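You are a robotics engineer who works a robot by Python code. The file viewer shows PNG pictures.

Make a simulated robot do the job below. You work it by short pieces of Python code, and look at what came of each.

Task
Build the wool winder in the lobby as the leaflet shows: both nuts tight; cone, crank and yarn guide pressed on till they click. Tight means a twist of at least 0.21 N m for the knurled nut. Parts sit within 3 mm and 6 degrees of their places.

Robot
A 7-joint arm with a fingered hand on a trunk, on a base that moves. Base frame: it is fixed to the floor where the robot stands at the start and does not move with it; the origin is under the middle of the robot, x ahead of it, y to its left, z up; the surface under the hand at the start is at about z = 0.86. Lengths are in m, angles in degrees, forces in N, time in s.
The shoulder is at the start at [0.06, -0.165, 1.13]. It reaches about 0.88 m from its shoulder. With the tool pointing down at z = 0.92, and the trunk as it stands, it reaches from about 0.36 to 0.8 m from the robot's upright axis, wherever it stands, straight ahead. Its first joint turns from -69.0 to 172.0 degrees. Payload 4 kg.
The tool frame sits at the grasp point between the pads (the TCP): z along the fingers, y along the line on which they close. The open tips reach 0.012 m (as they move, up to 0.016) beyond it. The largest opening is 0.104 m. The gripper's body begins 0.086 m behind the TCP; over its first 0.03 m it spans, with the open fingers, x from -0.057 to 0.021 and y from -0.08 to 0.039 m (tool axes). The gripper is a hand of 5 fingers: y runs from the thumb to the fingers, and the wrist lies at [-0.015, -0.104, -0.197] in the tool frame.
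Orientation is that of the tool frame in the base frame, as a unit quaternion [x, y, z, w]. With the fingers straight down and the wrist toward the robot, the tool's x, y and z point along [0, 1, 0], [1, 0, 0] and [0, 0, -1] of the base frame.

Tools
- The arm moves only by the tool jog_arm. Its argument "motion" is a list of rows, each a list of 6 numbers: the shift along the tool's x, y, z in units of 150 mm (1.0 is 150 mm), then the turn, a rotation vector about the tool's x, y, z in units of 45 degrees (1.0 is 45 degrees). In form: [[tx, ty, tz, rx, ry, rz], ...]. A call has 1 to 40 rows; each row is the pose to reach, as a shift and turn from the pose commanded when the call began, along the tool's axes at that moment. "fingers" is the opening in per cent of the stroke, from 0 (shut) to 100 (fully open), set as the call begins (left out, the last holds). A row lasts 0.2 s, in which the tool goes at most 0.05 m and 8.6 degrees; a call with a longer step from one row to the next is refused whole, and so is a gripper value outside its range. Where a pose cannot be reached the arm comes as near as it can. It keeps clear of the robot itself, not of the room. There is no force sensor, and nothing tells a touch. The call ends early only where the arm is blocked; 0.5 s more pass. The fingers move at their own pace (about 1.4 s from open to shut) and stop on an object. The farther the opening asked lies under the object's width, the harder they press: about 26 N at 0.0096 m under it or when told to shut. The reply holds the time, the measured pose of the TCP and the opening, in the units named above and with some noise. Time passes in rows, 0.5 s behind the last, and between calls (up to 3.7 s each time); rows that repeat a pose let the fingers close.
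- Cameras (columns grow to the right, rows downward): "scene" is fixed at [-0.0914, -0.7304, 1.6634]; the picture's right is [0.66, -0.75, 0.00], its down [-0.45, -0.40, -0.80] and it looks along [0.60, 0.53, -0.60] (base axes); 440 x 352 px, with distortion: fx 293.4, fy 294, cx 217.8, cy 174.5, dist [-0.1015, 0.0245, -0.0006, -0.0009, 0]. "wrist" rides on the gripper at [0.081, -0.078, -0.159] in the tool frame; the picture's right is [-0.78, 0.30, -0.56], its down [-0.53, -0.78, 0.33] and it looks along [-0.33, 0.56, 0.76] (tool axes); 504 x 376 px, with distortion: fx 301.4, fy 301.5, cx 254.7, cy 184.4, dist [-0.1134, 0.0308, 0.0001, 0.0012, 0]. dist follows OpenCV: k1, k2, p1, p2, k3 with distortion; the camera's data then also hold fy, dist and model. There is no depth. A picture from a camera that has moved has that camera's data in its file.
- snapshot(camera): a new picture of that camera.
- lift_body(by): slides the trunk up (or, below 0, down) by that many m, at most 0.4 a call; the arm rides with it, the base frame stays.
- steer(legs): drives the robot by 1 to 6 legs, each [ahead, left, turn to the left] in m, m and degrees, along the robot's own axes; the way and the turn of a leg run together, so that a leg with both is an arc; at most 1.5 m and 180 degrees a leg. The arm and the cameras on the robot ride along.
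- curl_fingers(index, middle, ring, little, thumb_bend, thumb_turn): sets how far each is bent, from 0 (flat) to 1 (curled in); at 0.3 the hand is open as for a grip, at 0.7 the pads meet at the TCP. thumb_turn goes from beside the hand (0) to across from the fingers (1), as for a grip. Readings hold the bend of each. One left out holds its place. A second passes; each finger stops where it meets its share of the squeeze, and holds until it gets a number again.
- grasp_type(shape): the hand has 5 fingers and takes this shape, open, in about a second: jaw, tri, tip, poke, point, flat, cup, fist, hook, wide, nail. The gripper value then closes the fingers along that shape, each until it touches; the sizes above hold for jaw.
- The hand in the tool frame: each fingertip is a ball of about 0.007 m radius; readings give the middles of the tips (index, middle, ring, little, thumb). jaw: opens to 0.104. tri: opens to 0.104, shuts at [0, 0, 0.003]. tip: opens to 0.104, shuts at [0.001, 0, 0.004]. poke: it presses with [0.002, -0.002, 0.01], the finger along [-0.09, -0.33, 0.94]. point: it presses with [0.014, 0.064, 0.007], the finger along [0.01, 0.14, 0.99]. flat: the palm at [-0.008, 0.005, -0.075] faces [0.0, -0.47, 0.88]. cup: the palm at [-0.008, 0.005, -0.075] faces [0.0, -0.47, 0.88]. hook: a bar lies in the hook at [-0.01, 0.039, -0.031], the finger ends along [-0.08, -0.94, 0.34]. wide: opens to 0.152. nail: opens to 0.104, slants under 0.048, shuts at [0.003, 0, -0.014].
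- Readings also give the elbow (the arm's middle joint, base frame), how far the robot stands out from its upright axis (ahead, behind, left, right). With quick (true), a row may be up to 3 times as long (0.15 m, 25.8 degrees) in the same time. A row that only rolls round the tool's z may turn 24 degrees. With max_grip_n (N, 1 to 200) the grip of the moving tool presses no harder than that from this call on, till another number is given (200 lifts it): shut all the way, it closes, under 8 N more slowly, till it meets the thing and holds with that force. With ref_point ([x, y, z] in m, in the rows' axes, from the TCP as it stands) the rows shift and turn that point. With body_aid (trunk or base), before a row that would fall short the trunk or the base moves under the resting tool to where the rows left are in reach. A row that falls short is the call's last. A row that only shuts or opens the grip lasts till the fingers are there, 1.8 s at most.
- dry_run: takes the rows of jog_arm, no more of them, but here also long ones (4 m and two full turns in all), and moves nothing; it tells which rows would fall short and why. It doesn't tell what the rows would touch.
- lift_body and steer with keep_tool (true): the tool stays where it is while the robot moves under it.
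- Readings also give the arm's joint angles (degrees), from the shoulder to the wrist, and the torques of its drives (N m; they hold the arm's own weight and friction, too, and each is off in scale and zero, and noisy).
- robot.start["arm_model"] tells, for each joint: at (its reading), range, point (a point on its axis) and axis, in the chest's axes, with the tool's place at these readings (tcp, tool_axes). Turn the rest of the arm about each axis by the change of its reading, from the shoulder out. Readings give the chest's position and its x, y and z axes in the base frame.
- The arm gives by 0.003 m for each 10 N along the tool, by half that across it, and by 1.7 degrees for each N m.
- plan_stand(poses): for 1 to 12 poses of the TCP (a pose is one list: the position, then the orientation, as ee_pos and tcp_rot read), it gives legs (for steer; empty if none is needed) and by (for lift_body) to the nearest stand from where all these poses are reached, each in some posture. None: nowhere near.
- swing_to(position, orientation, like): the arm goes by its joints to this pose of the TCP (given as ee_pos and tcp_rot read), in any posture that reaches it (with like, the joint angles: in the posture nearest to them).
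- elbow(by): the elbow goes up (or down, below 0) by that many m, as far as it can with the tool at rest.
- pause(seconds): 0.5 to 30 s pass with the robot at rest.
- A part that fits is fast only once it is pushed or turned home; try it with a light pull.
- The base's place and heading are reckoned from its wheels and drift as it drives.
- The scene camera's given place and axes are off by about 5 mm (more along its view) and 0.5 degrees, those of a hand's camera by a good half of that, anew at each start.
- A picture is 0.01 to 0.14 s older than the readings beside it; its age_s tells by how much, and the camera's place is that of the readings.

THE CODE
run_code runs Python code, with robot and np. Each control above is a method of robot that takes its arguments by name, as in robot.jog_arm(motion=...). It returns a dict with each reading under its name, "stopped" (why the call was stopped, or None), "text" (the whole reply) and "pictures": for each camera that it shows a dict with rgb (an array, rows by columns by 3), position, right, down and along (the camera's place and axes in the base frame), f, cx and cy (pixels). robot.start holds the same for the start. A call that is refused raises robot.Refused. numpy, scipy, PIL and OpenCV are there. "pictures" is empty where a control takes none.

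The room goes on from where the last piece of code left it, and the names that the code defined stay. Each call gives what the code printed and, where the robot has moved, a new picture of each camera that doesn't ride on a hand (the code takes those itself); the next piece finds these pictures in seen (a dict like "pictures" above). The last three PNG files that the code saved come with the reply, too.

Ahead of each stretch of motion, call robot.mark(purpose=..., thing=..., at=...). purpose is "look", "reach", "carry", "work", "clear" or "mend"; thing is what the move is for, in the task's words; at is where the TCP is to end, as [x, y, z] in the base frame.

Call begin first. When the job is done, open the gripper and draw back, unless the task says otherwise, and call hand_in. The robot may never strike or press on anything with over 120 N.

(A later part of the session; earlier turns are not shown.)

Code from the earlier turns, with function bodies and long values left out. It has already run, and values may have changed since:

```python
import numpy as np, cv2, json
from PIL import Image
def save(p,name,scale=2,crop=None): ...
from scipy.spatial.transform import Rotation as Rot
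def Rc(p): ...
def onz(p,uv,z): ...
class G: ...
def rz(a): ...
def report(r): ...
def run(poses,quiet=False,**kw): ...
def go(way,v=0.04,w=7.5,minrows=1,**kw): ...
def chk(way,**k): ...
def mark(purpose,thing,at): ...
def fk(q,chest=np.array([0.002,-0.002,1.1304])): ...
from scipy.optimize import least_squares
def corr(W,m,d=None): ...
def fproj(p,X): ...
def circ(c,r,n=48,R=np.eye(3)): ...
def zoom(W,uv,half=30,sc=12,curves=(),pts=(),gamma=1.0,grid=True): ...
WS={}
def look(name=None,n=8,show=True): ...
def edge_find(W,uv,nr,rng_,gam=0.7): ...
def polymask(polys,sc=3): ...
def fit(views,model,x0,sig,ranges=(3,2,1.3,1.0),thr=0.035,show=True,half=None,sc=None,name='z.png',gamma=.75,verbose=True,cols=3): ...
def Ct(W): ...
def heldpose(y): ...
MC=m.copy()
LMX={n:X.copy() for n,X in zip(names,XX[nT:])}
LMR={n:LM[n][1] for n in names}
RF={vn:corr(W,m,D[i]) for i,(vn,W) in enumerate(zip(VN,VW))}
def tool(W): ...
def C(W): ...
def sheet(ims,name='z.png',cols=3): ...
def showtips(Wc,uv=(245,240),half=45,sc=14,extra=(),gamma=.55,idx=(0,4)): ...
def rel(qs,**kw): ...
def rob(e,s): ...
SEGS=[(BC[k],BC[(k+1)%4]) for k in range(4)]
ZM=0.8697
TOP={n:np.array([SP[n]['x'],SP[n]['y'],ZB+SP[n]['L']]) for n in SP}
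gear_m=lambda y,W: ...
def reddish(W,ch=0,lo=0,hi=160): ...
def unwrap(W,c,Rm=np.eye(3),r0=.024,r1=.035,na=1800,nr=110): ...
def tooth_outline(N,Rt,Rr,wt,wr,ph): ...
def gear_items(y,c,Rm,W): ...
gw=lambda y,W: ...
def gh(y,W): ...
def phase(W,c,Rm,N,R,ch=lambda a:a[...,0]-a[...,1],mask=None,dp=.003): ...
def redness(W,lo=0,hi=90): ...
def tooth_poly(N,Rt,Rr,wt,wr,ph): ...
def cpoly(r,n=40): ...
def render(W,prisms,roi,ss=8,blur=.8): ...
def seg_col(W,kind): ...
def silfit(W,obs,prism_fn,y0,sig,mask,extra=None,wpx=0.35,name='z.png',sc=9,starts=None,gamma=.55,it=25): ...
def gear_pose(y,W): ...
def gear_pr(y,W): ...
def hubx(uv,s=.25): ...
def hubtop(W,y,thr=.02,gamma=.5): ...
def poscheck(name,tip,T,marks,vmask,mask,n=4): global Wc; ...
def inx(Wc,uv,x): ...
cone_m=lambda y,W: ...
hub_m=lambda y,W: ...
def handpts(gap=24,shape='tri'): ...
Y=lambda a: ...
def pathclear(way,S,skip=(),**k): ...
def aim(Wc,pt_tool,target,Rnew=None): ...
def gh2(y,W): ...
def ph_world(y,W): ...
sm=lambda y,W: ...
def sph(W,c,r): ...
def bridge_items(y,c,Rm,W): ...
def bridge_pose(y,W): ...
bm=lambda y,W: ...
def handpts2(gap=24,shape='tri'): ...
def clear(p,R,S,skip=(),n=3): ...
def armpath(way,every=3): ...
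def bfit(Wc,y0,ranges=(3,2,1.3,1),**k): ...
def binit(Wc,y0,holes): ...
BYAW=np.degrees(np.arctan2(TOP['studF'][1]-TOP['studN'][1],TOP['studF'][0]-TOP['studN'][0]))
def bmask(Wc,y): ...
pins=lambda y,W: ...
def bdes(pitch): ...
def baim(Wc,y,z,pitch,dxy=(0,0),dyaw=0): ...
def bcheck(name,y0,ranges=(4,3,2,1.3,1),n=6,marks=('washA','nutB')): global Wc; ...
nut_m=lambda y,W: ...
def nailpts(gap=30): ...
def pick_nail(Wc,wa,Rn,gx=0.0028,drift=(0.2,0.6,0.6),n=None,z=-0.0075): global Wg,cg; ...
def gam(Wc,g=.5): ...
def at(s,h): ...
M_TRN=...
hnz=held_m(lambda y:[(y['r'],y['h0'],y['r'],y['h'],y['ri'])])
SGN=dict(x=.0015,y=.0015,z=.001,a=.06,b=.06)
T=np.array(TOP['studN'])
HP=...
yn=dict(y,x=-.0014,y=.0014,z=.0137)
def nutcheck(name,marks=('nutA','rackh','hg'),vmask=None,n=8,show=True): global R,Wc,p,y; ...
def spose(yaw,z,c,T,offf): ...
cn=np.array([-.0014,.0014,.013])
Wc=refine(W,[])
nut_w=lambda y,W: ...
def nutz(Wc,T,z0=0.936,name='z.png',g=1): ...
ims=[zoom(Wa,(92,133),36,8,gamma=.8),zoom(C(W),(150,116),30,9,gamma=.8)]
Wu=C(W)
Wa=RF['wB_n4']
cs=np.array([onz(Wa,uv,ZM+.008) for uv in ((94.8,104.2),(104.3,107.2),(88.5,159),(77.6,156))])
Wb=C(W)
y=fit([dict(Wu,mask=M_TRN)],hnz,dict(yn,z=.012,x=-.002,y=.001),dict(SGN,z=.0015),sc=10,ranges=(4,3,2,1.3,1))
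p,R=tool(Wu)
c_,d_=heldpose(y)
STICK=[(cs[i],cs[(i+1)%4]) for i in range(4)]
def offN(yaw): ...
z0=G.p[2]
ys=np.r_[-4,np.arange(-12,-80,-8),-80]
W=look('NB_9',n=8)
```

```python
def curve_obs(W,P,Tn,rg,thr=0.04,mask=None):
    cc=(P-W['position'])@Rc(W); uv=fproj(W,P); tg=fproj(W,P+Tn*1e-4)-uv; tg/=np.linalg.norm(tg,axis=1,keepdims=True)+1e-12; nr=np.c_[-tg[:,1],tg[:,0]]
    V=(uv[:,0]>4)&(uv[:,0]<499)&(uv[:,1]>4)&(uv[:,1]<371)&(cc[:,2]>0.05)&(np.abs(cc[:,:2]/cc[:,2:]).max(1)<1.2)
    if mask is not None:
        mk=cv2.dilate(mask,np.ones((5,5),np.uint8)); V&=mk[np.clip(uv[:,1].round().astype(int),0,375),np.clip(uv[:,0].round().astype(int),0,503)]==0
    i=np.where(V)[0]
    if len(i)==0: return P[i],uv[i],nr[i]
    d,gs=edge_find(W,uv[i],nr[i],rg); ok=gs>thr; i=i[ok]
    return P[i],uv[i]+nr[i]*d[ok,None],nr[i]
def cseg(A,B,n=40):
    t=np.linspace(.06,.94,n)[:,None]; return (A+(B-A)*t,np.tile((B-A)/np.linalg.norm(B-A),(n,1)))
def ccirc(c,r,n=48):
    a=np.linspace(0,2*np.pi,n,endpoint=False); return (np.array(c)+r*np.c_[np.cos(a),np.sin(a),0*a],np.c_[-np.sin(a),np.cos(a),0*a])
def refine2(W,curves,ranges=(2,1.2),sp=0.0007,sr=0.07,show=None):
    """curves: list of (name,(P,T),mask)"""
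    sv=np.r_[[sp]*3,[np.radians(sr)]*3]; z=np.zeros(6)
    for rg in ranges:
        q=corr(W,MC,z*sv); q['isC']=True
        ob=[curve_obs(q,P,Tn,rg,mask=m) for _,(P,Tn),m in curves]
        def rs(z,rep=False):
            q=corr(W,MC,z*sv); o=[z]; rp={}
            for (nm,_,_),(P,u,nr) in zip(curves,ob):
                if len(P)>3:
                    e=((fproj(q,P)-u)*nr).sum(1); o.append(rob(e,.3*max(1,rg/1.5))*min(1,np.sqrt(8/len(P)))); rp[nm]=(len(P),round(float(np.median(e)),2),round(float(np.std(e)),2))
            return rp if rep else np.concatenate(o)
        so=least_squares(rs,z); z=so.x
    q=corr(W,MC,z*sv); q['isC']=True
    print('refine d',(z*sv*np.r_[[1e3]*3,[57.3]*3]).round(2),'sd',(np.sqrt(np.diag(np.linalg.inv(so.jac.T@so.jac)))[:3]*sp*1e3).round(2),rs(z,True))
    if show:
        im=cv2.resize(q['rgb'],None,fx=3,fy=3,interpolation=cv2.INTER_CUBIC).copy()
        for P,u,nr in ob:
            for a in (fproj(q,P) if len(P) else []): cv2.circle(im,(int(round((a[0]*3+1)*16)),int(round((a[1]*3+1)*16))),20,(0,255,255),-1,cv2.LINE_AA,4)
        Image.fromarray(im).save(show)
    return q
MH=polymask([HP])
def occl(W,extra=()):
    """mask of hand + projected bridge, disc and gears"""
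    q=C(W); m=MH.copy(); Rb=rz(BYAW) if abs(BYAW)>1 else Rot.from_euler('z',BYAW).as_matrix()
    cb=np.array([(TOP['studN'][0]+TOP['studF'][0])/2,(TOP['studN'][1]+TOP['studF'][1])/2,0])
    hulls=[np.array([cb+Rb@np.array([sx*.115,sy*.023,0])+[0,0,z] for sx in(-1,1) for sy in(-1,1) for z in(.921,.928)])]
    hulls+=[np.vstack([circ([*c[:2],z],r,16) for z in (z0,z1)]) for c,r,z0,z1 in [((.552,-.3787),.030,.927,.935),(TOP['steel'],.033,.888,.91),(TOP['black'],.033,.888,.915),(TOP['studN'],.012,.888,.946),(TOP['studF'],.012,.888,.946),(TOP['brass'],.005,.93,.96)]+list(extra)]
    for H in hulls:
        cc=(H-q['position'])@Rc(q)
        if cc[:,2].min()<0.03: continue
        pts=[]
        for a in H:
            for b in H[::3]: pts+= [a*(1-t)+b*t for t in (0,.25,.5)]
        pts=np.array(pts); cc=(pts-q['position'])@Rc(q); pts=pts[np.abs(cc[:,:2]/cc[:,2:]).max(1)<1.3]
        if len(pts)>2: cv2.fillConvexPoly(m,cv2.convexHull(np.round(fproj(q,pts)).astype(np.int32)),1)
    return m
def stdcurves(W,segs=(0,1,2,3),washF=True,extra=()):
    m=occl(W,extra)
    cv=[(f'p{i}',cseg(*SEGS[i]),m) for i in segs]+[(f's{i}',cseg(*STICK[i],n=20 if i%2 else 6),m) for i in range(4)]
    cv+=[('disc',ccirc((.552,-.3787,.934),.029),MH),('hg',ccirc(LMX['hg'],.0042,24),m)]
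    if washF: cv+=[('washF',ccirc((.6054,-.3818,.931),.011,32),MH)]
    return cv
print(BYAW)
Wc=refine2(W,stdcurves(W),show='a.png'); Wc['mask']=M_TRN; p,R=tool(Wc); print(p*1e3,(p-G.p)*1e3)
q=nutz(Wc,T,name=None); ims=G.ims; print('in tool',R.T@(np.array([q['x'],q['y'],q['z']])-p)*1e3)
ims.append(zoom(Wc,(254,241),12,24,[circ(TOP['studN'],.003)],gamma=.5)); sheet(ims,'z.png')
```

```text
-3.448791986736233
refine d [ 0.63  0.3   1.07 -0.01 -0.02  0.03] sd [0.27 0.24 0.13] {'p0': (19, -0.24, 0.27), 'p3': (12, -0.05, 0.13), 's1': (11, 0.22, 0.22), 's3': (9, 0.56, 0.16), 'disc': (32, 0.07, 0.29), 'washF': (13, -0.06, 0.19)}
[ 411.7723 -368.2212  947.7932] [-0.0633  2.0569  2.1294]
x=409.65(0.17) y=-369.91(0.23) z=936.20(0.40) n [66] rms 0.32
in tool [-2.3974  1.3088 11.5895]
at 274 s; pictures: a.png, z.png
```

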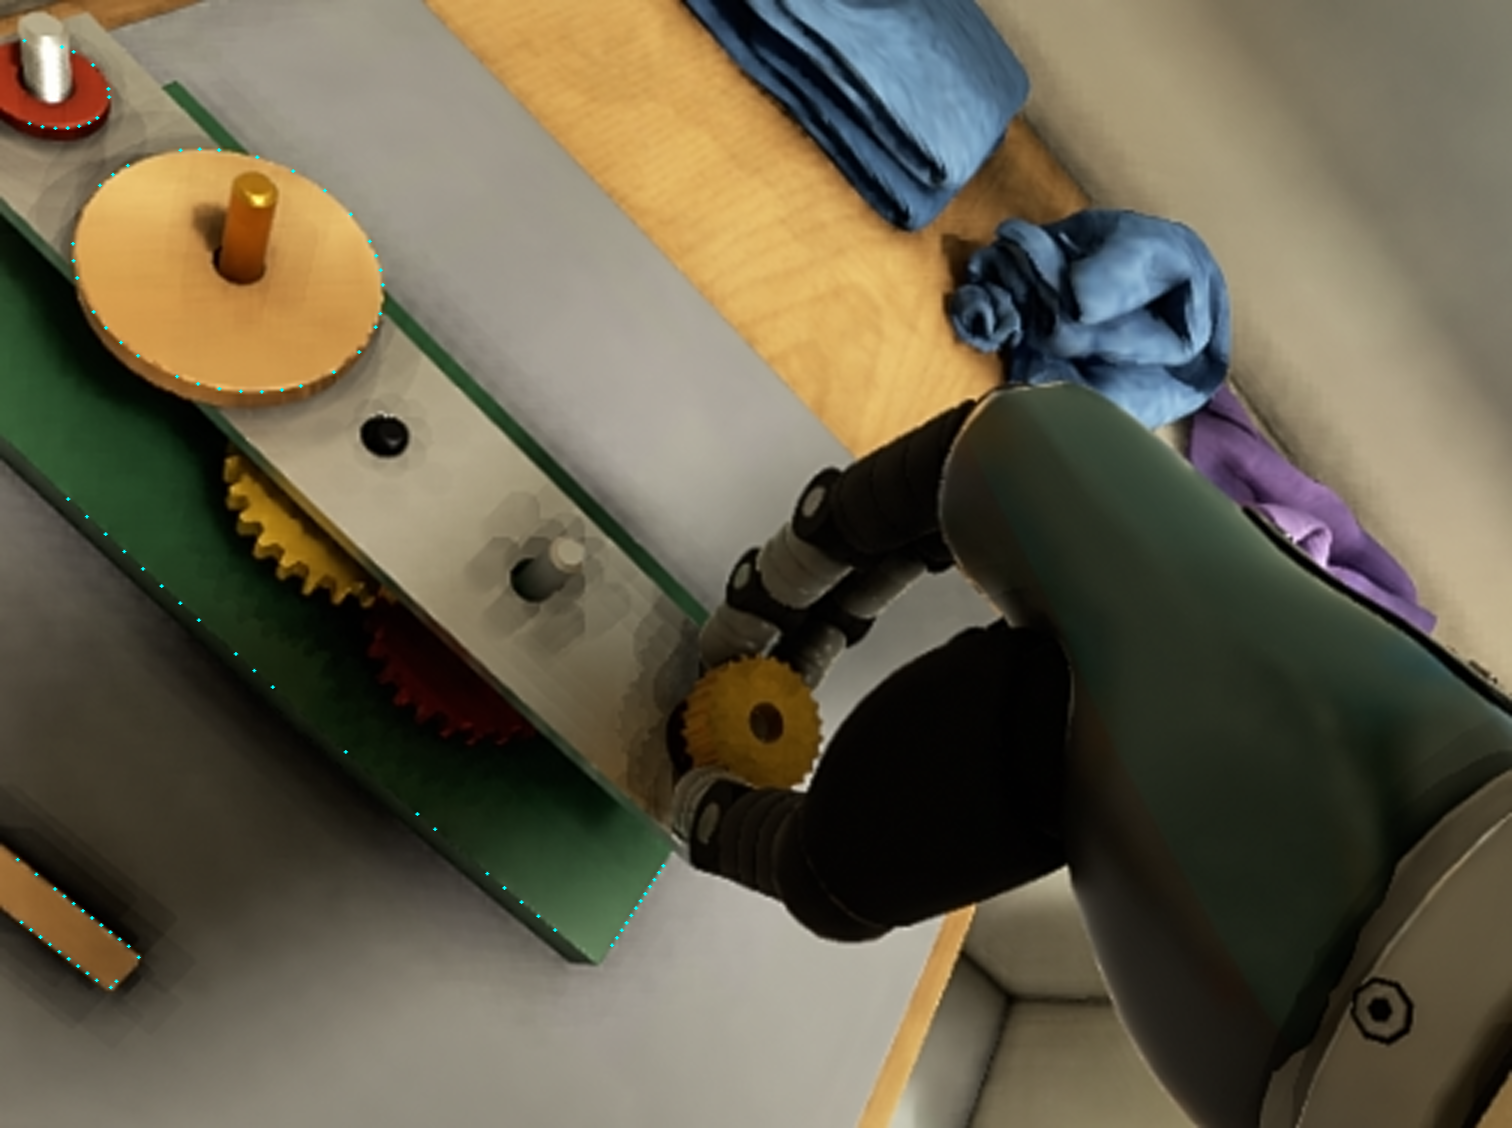

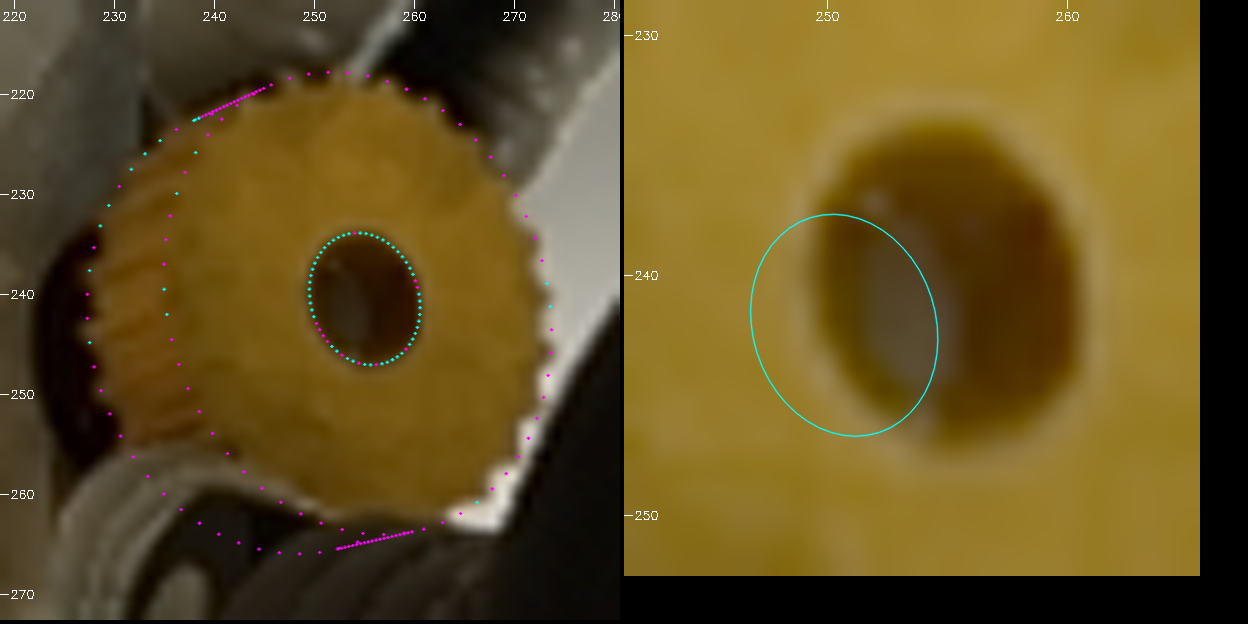

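```python
rel([(0,0,2),(0,0,4),(0,0,5.5)])
W=look('NB_10',n=10,show=False); print(G.last['joint torques'])
Wc=refine2(W,stdcurves(W)); Wc['mask']=M_TRN; p,R=tool(Wc); print(p*1e3,(p-G.p)*1e3)
q=nutz(Wc,T,name=None); ims=G.ims; print('in tool',R.T@(np.array([q['x'],q['y'],q['z']])-p)*1e3)
ims.append(zoom(Wc,(254,241),12,24,[circ(TOP['studN'],.003)],gamma=.5)); sheet(ims,'z.png')
```

```text
t 275.5 stop None pos [ 0.4114 -0.3699  0.9515] err mm [-0.4  0.4  0.3] rot [ 0.  -0.2 -0. ] gap 0.0203 q [83.8, 76.0, -100.9, 124.5, 50.7, -101.4, 130.4]
tool [ 0.4117 -0.3676  0.9522] off mm [-0.11  2.65  1.05] rot [ 0.11 -0.01 -0.  ]
[10.5, 1.82, 6.74, 2.01, -0.26, -0.66, -0.04]
refine d [ 0.18 -0.11 -1.17 -0.03  0.02  0.  ] sd [0.27 0.24 0.13] {'p0': (21, -0.17, 0.16), 'p3': (11, -0.12, 0.18), 's1': (10, 0.08, 0.22), 's2': (4, 0.87, 0.22), 's3': (8, 0.62, 0.11), 'disc': (38, 0.19, 0.14), 'washF': (17, 0.09, 0.4)}
[ 411.8564 -367.8084  951.1042] [ 0.0207  2.4697 -0.0595]
x=409.75(0.17) y=-369.99(0.23) z=936.21(0.41) n [66] rms 0.31
in tool [-2.4418  1.8361 14.8843]
at 275 s; pictures: scene, z.png
```

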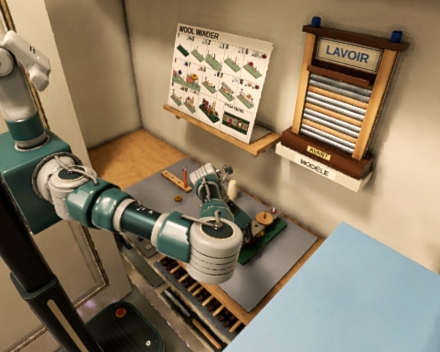

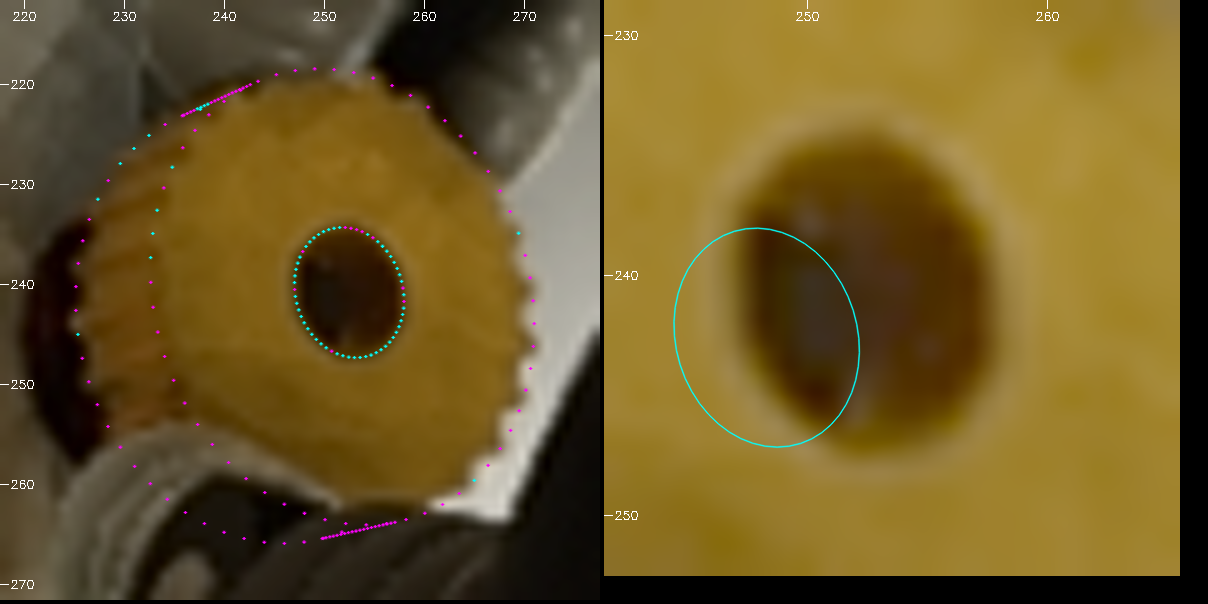

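```python
mark('reach','knurled nut',(0.4095,-0.379,0.960))
Rw=Y(-80); phi0=-80
def dialpose(phi,zt,yaw,T,off,r=0.0102,tip=np.array([0.0026,0.0003,0.0104])):
    """fingertip's lowest point on the circle, at height zt"""
    Rw=Y(yaw); a=np.radians(phi)
    return (np.r_[T[:2]+r*np.array([np.cos(a),np.sin(a)]),zt]-Rw@tip-off,G.rfix.T@Rw)
offd=np.array([-0.0003,0.0021,0.0006])
e=dialpose(phi0,0.9512+0.011,-80,T,offd)
b=G.p.copy()
run([(b,G.R)]*3+[(b+[0,0,0.008],G.R),(np.r_[(b[:2]+e[0][:2])/2,e[0][2]-0.002],G.R),e],fingers=38)
r=robot.grasp_type(shape='poke'); G.last=r; report(r); print(np.array(r['fingertips'])*1e3)
W=look('NB_11',n=10)
```

```text
t 278.1 stop None pos [ 0.4092 -0.3816  0.9723] err mm [0.2 0.6 0.3] rot [ 0. -0. -0.] gap 0.0394 q [85.7, 78.6, -98.8, 125.0, 52.2, -102.7, 126.7]
t 279.7 stop None pos [ 0.4091 -0.3812  0.9723] err mm [0.1 1.  0.3] rot [ 0.  -0.2 -0. ] gap 0.0 q [85.7, 78.6, -98.8, 125.0, 52.2, -102.7, 126.7]
[[  1.5   3.7   4.4]
 [ -9.   -4.1 -42.8]
 [-25.5  -7.4 -48.8]
 [-37.8  -8.8 -56.7]
 [ 10.8  -0.8 -36.5]]
tool [ 0.4093 -0.3808  0.9743] off mm [0.33 1.43 2.3 ] rot [-0.09  0.05 -0.12]
at 280 s; pictures: scene, w.png
```

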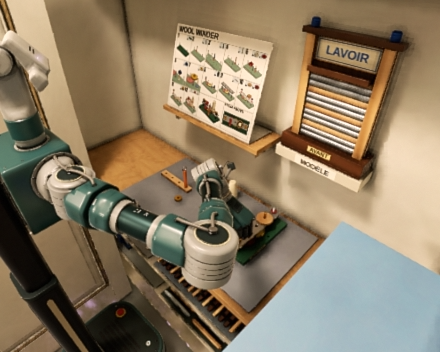

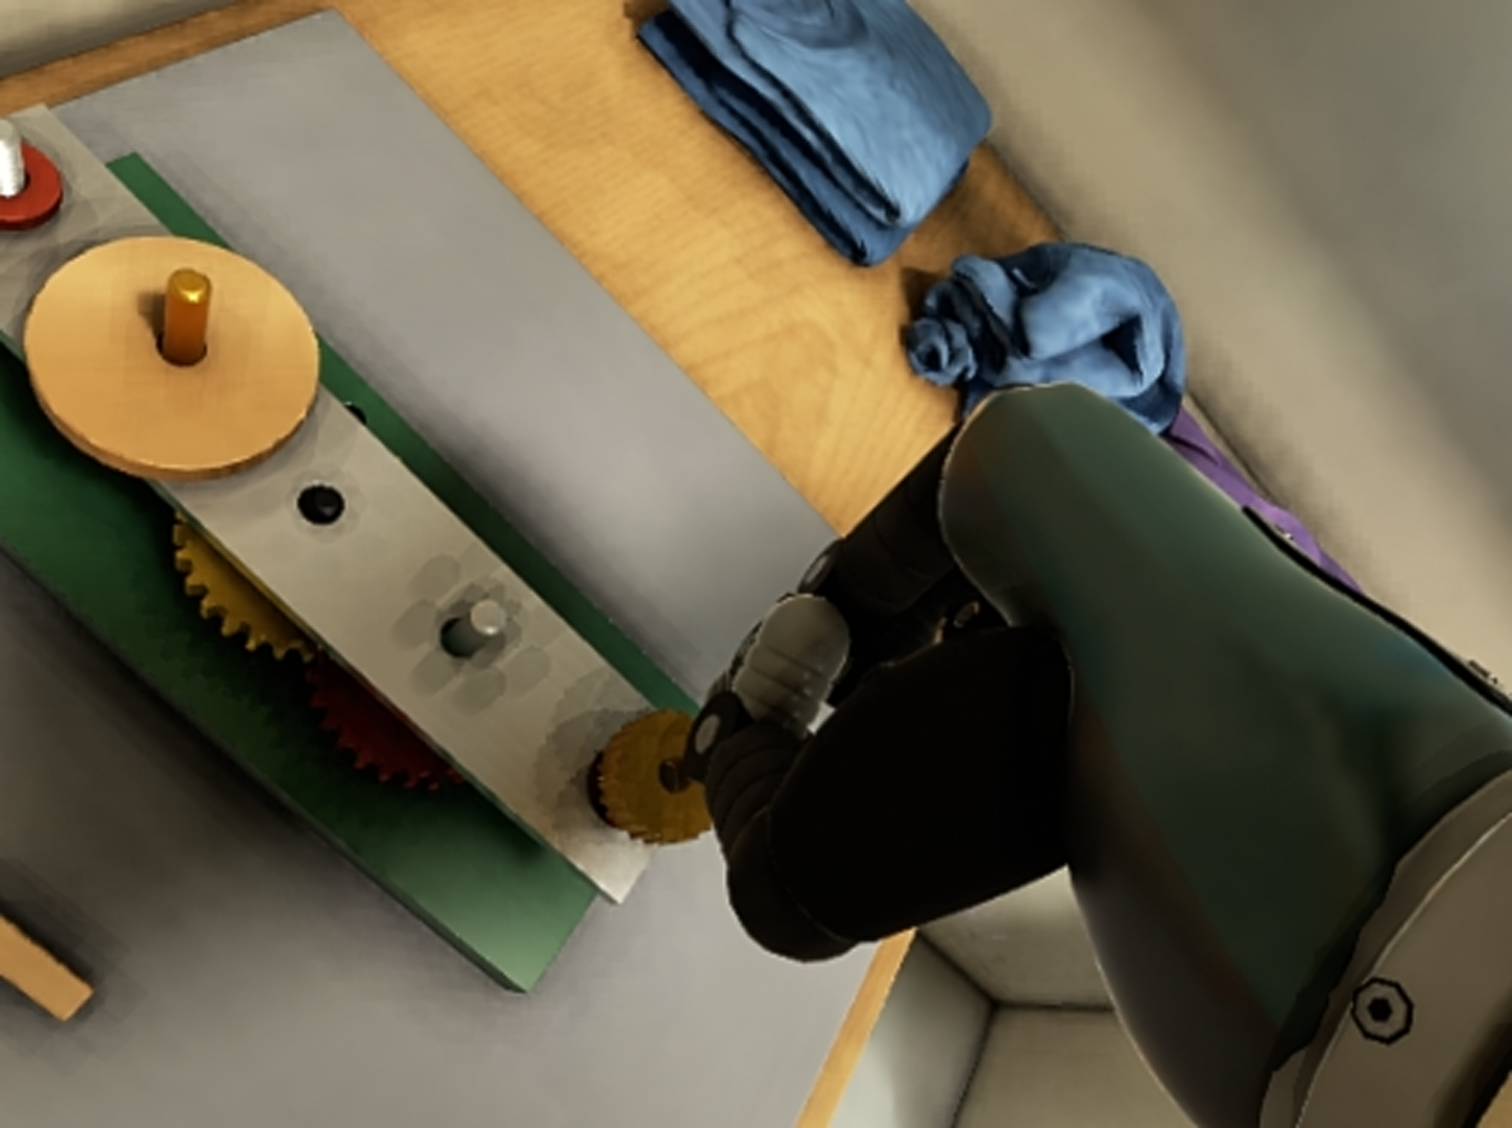

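```python
HPK=[(683,740),(720,660),(830,545),(950,420),(1000,380),(1090,380),(1512,680),(1512,1128),(1170,1128),(1070,900),(800,970),(725,900),(700,790)]
MPK=polymask([HPK]); MH=MPK
Wc=refine2(W,stdcurves(W,extra=[(TOP['studN'],.016,.93,.952)])); Wc['mask']=MPK; p,R=tool(Wc); print((p-G.p)*1e3)
q=nutz(Wc,T,name='z.png')
tipk=np.array([0.0022,0.0018,0.0108])
offd=np.array([0.0002,0.0018,0.0012])
e=dialpose(phi0,0.9512+0.0005,-80,T,offd,r=0.0097,tip=tipk)
go([e],v=0.005)
W=look('NB_12',n=10,show=False); print(np.array(G.last['fingertips'])*1e3,G.last['bend'],G.last['joint torques'])
Wc=refine2(W,stdcurves(W,extra=[(TOP['studN'],.016,.93,.952)])); Wc['mask']=MPK; p,R=tool(Wc); print((p-G.p)*1e3)
print('tip centre - stud',(p+R@np.array(G.last['fingertips'][0])-T)*1e3)
Image.fromarray(showtips(Wc,(240,245),45,12,idx=(0,),gamma=.5)).save('a.png')
```

```text
refine d [ 0.43 -0.24 -0.3  -0.01  0.    0.04] sd [0.28 0.27 0.22] {'p0': (16, 0.23, 0.43), 'p3': (9, -0.08, 0.2), 's2': (5, 0.09, 0.19), 'disc': (15, -0.37, 0.67), 'washF': (4, -0.4, 0.39)}
[0.8267 1.1155 2.0184]
x=410.63(0.14) y=-371.17(0.18) z=938.82(0.44) n [111] rms 0.33
t 280.9 stop None pos [ 0.4091 -0.378   0.9635] err mm [0.6 1.9 2.2] rot [ 0.  -0.2 -0. ] gap 0.0 q [84.4, 78.1, -99.4, 124.9, 51.2, -101.8, 127.9]
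tool [ 0.407  -0.3767  0.963 ] off mm [-1.47  3.19  1.68] rot [ 0.11 -0.12 -0.14]
[[  2.4   0.2   3.3]
 [ -8.8  -3.6 -47.6]
 [-24.9  -7.4 -55.4]
 [-36.5  -9.  -60.9]
 [  6.5  -2.  -40.8]] [0.71, 0.93, 0.95, 0.96, 1.0, 1.0] [8.62, 0.86, 5.81, 0.75, -0.58, -0.41, 0.06]
refine d [ 1.1  -0.51 -0.09 -0.04 -0.01  0.08] sd [0.27 0.24 0.14] {'p0': (18, 0.02, 0.18), 'p2': (26, -0.08, 0.17), 'p3': (8, 0.01, 0.1), 's1': (4, 0.0, 0.26), 'disc': (44, 0.11, 0.19), 'washF': (14, 0.02, 0.19)}
[-0.2099  2.4527  1.6522]
tip centre - stud [ 1.1988 -7.2821 13.6565]
at 281 s; pictures: scene, z.png, a.png
```

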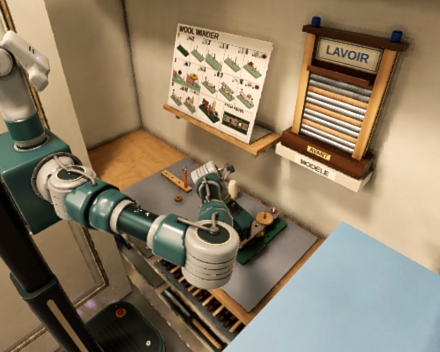

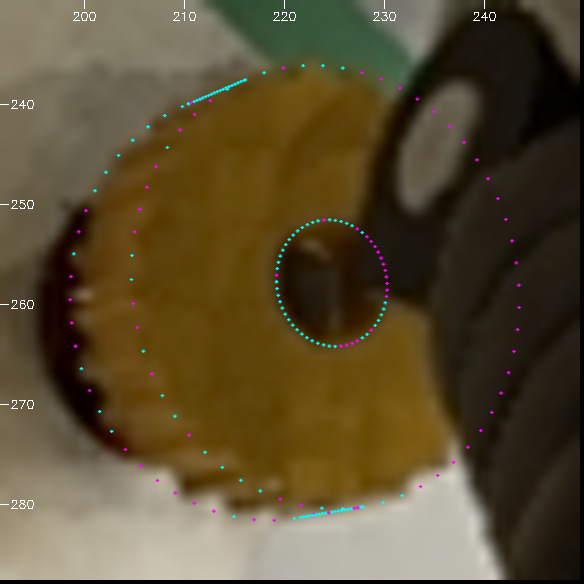

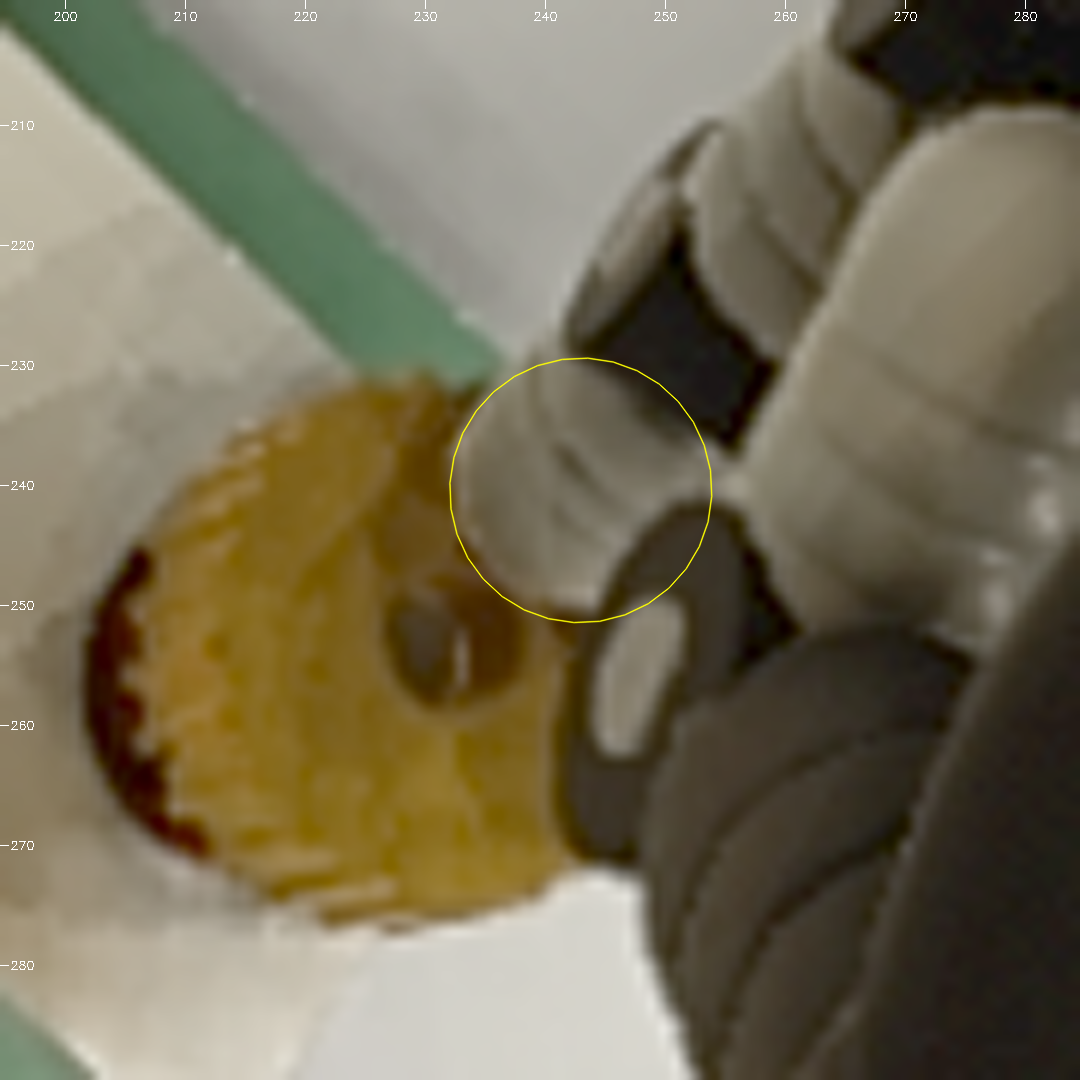

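```python
MPK=polymask([[(690,720),(725,650),(830,545),(950,420),(1000,380),(1090,380),(1512,680),(1512,1128),(1170,1128),(1070,900),(800,970),(740,900),(722,800),(722,750)]]); MH=MPK
q0=nutz(dict(Wc,mask=MPK),T,name=None); im0=G.ims
tipk=np.array([0.0024,0.0002,0.0103]); offd=np.array([-0.0002,0.0021,0.0014])
mark('work','knurled nut',(0.4095,-0.379,0.957))
zt=q0['z']+0.015
ps=[dialpose(phi0,zt+0.0008,-80,T,offd,r=.0097,tip=tipk),dialpose(phi0,zt-0.002,-80,T,offd,r=.0097,tip=tipk),dialpose(phi0-8,zt-0.0028,-80,T,offd,r=.0098,tip=tipk)]
ps+=[dialpose(phi0-a,zt-0.0028-0.001*a/360,-80,T,offd,r=.0101,tip=tipk) for a in range(30,361,30)]
run(ps)
def dialcheck(name,T,z0,washF=True,segs=(0,1,2,3)):
    global Wc,p,R,q,W
    W=look(name,n=10,show=False); print(np.array(G.last['fingertips'][0])*1e3,G.last['bend'],G.last['joint torques'])
    Wc=refine2(W,stdcurves(W,segs=segs,washF=washF,extra=[(TOP['studN'],.016,.93,.952),(TOP['studF'],.016,.93,.952)])); Wc['mask']=MPK; p,R=tool(Wc); print('off',(p-G.p)*1e3)
    print('tip centre - stud',(p+R@np.array(G.last['fingertips'][0])-T)*1e3)
    q=nutz(Wc,T,z0,name=None); return G.ims+[zoom(Wc,fproj(Wc,T+[0,0,.003])[0],32,9,[circ(T,.003)],gamma=.55)]
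sheet(im0+dialcheck('NB_13',T,q0['z']-0.001),'a.png')
```

```text
x=409.63(0.14) y=-369.69(0.18) z=936.45(0.42) n [114] rms 0.4
t 284.4 stop None pos [ 0.4077 -0.3779  0.956 ] err mm [-1.4  4.3 -0.6] rot [0.2 0.1 0.3] gap 0.0 q [88.3, 78.0, -104.0, 124.5, 51.8, -100.4, 127.9]
tool [ 0.4084 -0.3759  0.9582] off mm [-0.68  6.22  1.62] rot [0.31 0.31 0.4 ]
[ 4.6 -6.6 -0.7] [0.73, 0.93, 0.95, 0.96, 1.0, 1.0] [9.52, 1.89, 6.57, -2.52, -2.32, -0.66, 0.39]
refine d [-0.23  0.28 -0.29 -0.01 -0.   -0.  ] sd [0.28 0.23 0.13] {'p0': (20, -0.1, 0.17), 'p2': (28, 0.04, 0.1), 'p3': (10, -0.04, 0.22), 's1': (6, 0.09, 0.25), 's3': (5, 0.48, 0.1), 'disc': (36, 0.23, 0.24), 'washF': (12, -0.03, 0.36)}
off [-0.9082  6.4701  1.3422]
tip centre - stud [ 1.9853  1.5206 12.6251]
x=409.82(0.16) y=-369.94(0.19) z=932.96(0.46) n [67] rms 0.34
at 284 s; pictures: scene, a.png
```

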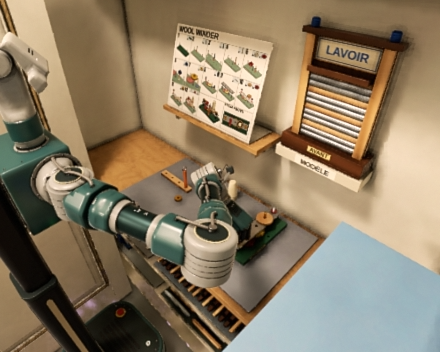

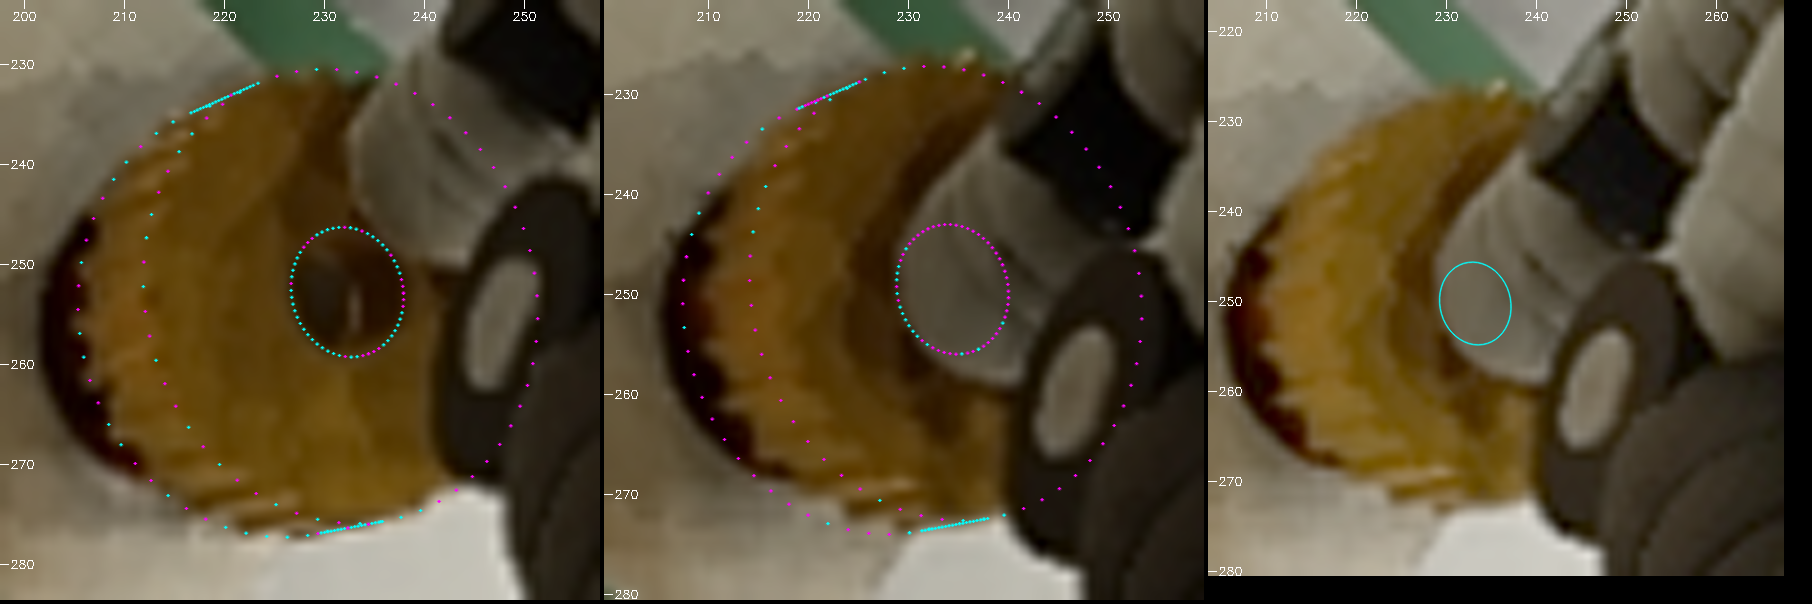

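```python
mark('mend','knurled nut',G.p+[0,0,0.012])
rel([(0,4,3),(0,3,9),(0,0,12)])
sheet(dialcheck('NB_14',T,0.936),'a.png')
save(W,'w.png',3)
```

```text
t 285.5 stop None pos [ 0.4097 -0.3809  0.9704] err mm [0.6 1.3 1.8] rot [ 0.  -0.  -0.1] gap 0.0 q [89.3, 78.4, -102.6, 125.0, 52.7, -102.1, 127.1]
tool [ 0.408  -0.3789  0.9694] off mm [-1.03  3.24  0.82] rot [-0.03  0.02 -0.08]
[2.6 1.3 4. ] [0.7, 0.93, 0.95, 0.96, 1.0, 1.0] [9.1, -0.23, 6.04, 0.64, -0.56, -0.4, 0.07]
refine d [ 1.21 -0.24  0.72 -0.   -0.06  0.02] sd [0.29 0.25 0.17] {'p0': (13, -0.0, 0.25), 'p2': (29, 0.06, 0.22), 'p3': (9, 0.06, 0.27), 'disc': (26, 0.17, 0.35), 'washF': (7, -0.03, 0.1)}
off [0.357  2.978  1.4737]
tip centre - stud [  2.697  -10.1155  20.0253]
x=409.71(0.16) y=-369.59(0.18) z=936.09(0.43) n [121] rms 0.35
at 286 s; pictures: scene, a.png, w.png
```

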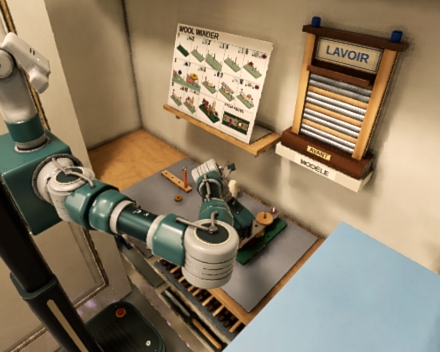

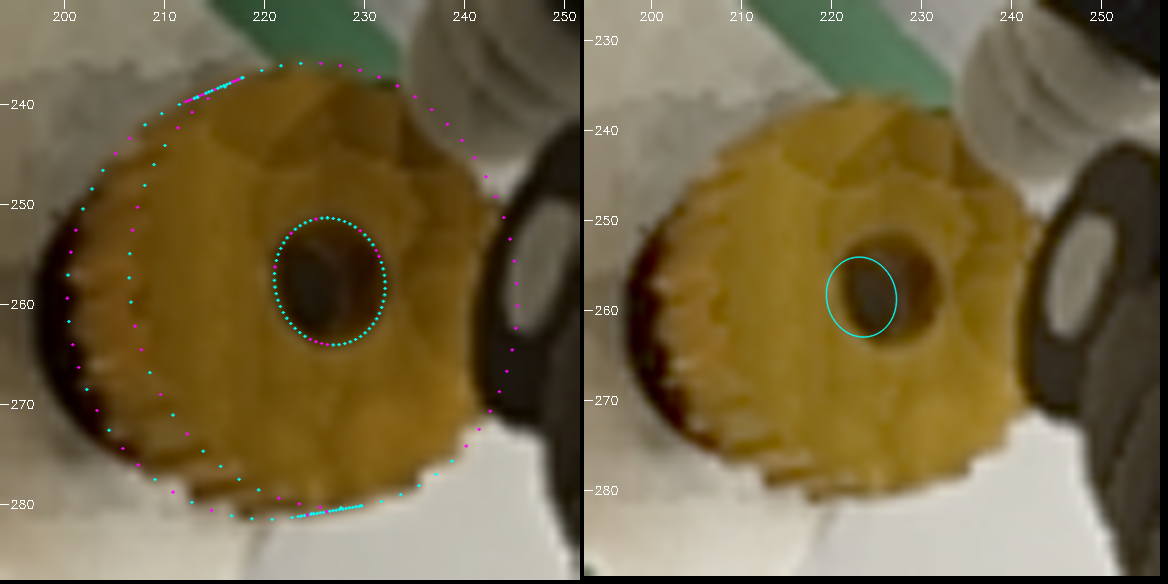

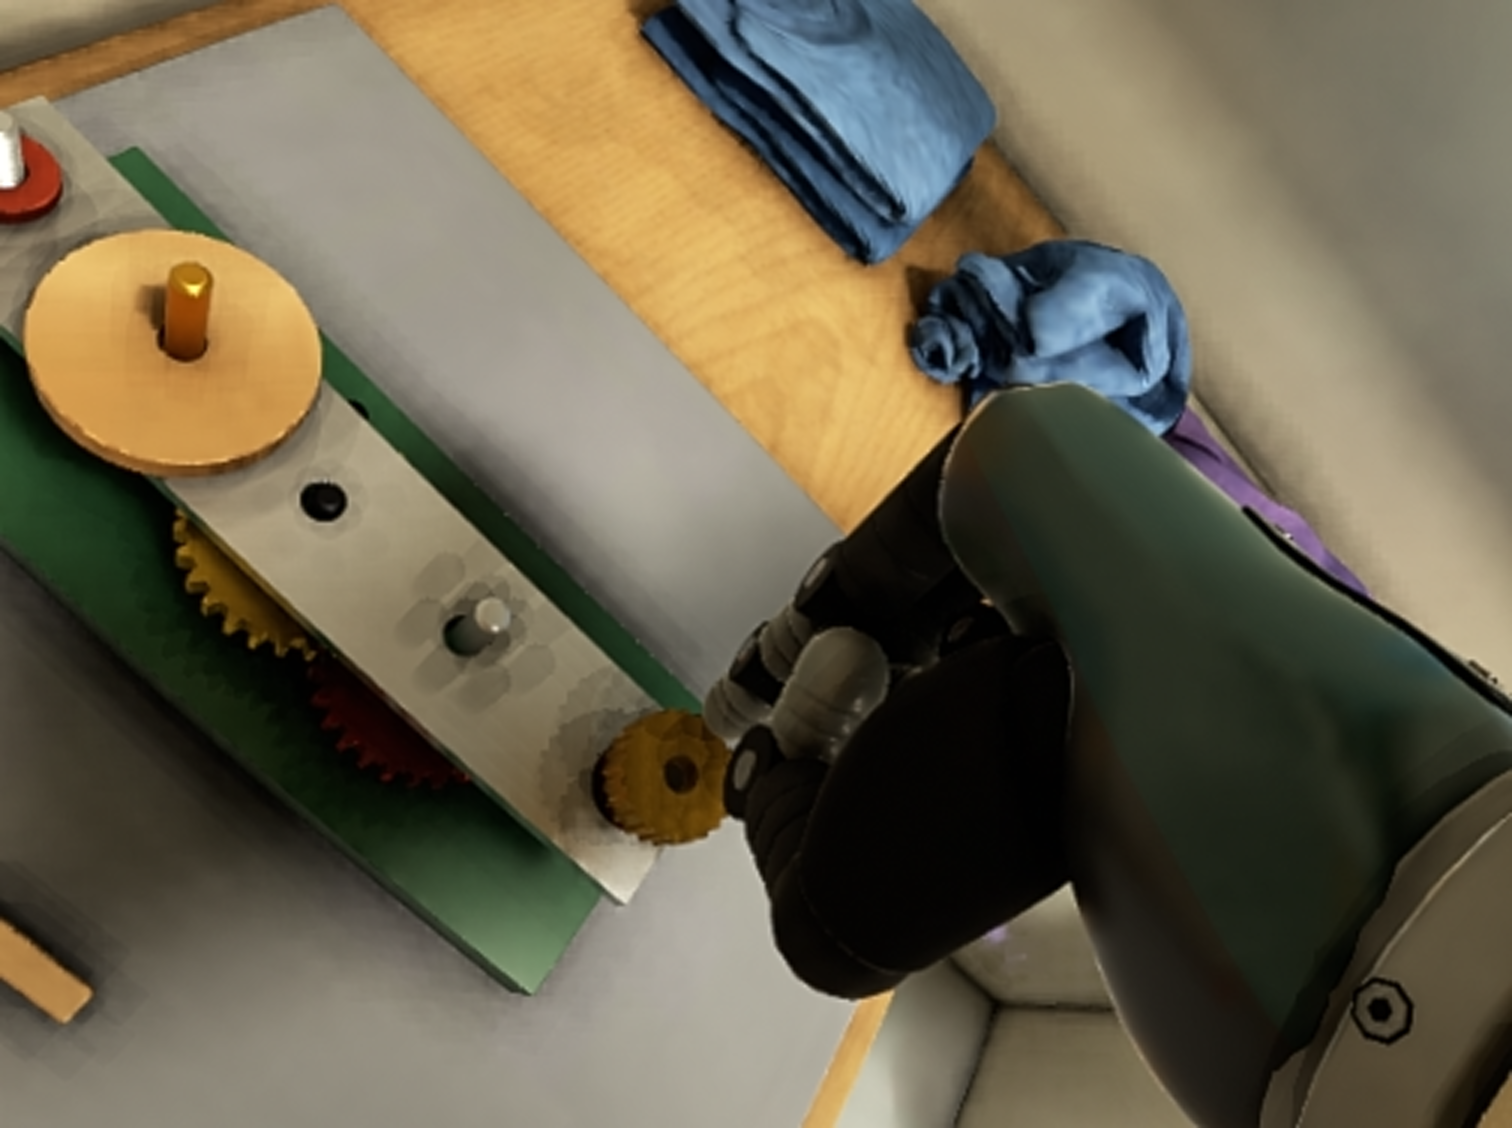

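```python
def jac(q,ch,pt):
    q=np.array(q,float); J=np.zeros((6,7)); p0,R0_=fk(q,ch)[:2]
    for i in range(7):
        d=np.zeros(7); d[i]=0.01; p1,R1=fk(q+d,ch)[:2]
        J[:3,i]=((p1+R1@pt)-(p0+R0_@pt))/np.radians(.01); J[3:,i]=Rot.from_matrix(R1@R0_.T).as_rotvec()/np.radians(.01)
    return J
def force(ra,rb,pt=np.zeros(3),tz=False):
    J=jac(ra['joint angles'],np.array(ra['chest position']),pt); dt=np.array(ra['joint torques'])-np.array(rb['joint torques']); w=1/np.array([.6,.6,.5,.5,.15,.15,.06])
    A=-(J[[0,1,2,5]] if tz else J[:3]).T
    F=np.linalg.lstsq(A*w[:,None],dt*w,rcond=None)[0]; return F.round(2),(dt-A@F).round(2)
print('dial',force(WS['NB_13']['r'],WS['NB_14']['r']))
print('nut press',force(WS['NB_7']['r'],WS['NB_6']['r']))
print('pull',force(WS['NB_10']['r'],WS['NB_9']['r']))
```

```text
dial (array([-6.13,  8.36,  2.75]), array([-0.32,  0.46,  0.16,  0.34,  0.03, -0.01,  0.07]))
nut press (array([-0.21,  0.74,  3.44]), array([ 0.17, -0.21, -0.03, -0.04, -0.02, -0.02,  0.  ]))
pull (array([ 0.39, -0.31, -4.39]), array([ 0.38,  0.89, -0.02,  0.06,  0.06,  0.08,  0.02]))
at 286 s; pictures: none, as the robot has not moved
```

```python
mark('reach','knurled nut',(0.372,-0.362,0.947))
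r=robot.grasp_type(shape='point'); G.last=r; report(r); print(np.array(r['fingertips'])*1e3)
tipp=np.array([0.014,0.063,0.0])
def rollpose(phi,zc,yaw,T,off,r,tip=None):
    """middle of the fingertip on a circle, at height zc"""
    tip=tipp if tip is None else tip
    Rw=Y(yaw); a=np.radians(phi)
    return (np.r_[T[:2]+r*np.array([np.cos(a),np.sin(a)]),zc]-Rw@tip-off,G.rfix.T@Rw)
offr=np.array([-0.001,0.0018,0.001])
for yaw in (-60,-40,-20):
    way=[rollpose(yaw-10,0.965,yaw,T,offr,.028),rollpose(yaw-10,0.946,yaw,T,offr,.027)]+[rollpose(yaw-10-a,0.946,yaw,T,offr,.017) for a in range(0,361,45)]
    print(yaw); chk(way); armpath(way,every=6)
```

```text
t 287.1 stop None pos [ 0.4098 -0.3807  0.9703] err mm [0.7 1.5 1.7] rot [-0.1 -0.  -0.1] gap 0.0 q [89.3, 78.4, -102.6, 125.0, 52.7, -102.2, 127.1]
[[ 13.4  63.8  -1.3]
 [-10.6  -7.9 -51.9]
 [-25.2 -11.4 -59.7]
 [-38.2 -10.5 -60.4]
 [ 17.7  34.4 -27.6]]
-60
7 every row is in reach

[  84.   80.  -98.  128.   50. -101.  125.] 0.0 elbow [ 0.14 -0.5   1.23] wrist [ 0.36 -0.27  1.17]
[ 63.  83. -84. 137.  40. -95. 117.] 0.0 elbow [ 0.11 -0.5   1.21] wrist [ 0.31 -0.26  1.14]
[ 63.  83. -84. 137.  40. -95. 117.] 0.0 elbow [ 0.11 -0.5   1.21]
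-40
10 would fall short: row 8 (row 8: joint 4 at its end (1 is at the shoulder); short by 0.007 m and 0.0 degrees; another posture of the arm reaches the last pose; with body_aid the robot looks for a place from which the rows are in reach)

[  84.   80.  -98.  127.   50. -100.  123.] 0.0 elbow [ 0.13 -0.5   1.23] wrist [ 0.36 -0.28  1.17]
[ 59.  97. -84. 140.  34. -73.  98.] 0.0 elbow [ 0.04 -0.51  1.25] wrist [ 0.27 -0.3   1.14]
[ 53.  95. -77. 139.  35. -74.  99.] 0.0 elbow [ 0.05 -0.51  1.25]
-20
13 every row is in reach

[  84.   80.  -98.  126.   50. -100.  123.] 0.0 elbow [ 0.14 -0.5   1.23] wrist [ 0.37 -0.28  1.17]
[ 62. 100. -81. 136.  41. -66.  85.] 0.0 elbow [ 0.03 -0.5   1.26] wrist [ 0.28 -0.33  1.16]
[ 49. 104. -77. 136.  36. -49.  79.] 0.0 elbow [ 0.01 -0.5   1.28] wrist [ 0.26 -0.35  1.14]
[ 49. 104. -77. 136.  36. -49.  79.] 0.0 elbow [ 0.01 -0.5   1.28]
at 287 s; pictures: scene
```

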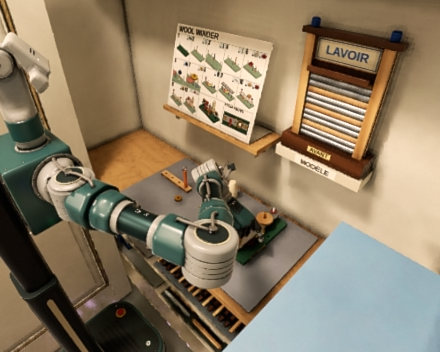

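```python
yaw=-80; offr=np.array([0.0,0.0022,0.0012])
way=[rollpose(-90,0.963,yaw,T,offr,.033),rollpose(-90,0.946,yaw,T,offr,.027)]
chk(way+[rollpose(-90-a,0.946,yaw,T,offr,.017) for a in range(0,361,45)])
go(way,v=0.02)
W=look('NB_15',n=10); print(np.array(G.last['fingertips'])*1e3,G.last['bend'],G.last['joint torques'])
```

```text
6 every row is in reach

t 288.6 stop None pos [ 0.3843 -0.3385  0.9453] err mm [-0.5  1.   0.5] rot [-0.1 -0.  -0.1] gap 0.0959 q [84.5, 74.5, -103.7, 130.8, 51.5, -104.8, 137.9]
tool [ 0.3831 -0.3373  0.9452] off mm [-1.72  2.18  0.41] rot [ 0.06  0.1  -0.05]
[[ 13.8  63.5  -0.5]
 [ -9.5  -6.7 -56.9]
 [-25.4  -9.7 -63.1]
 [-36.9 -10.1 -66.8]
 [ 18.2  30.1 -27.5]] [0.29, 1.0, 1.0, 1.0, 0.99, 0.87] [8.94, 1.56, 5.41, 1.65, -0.52, -0.42, 0.03]
at 289 s; pictures: scene, w.png
```

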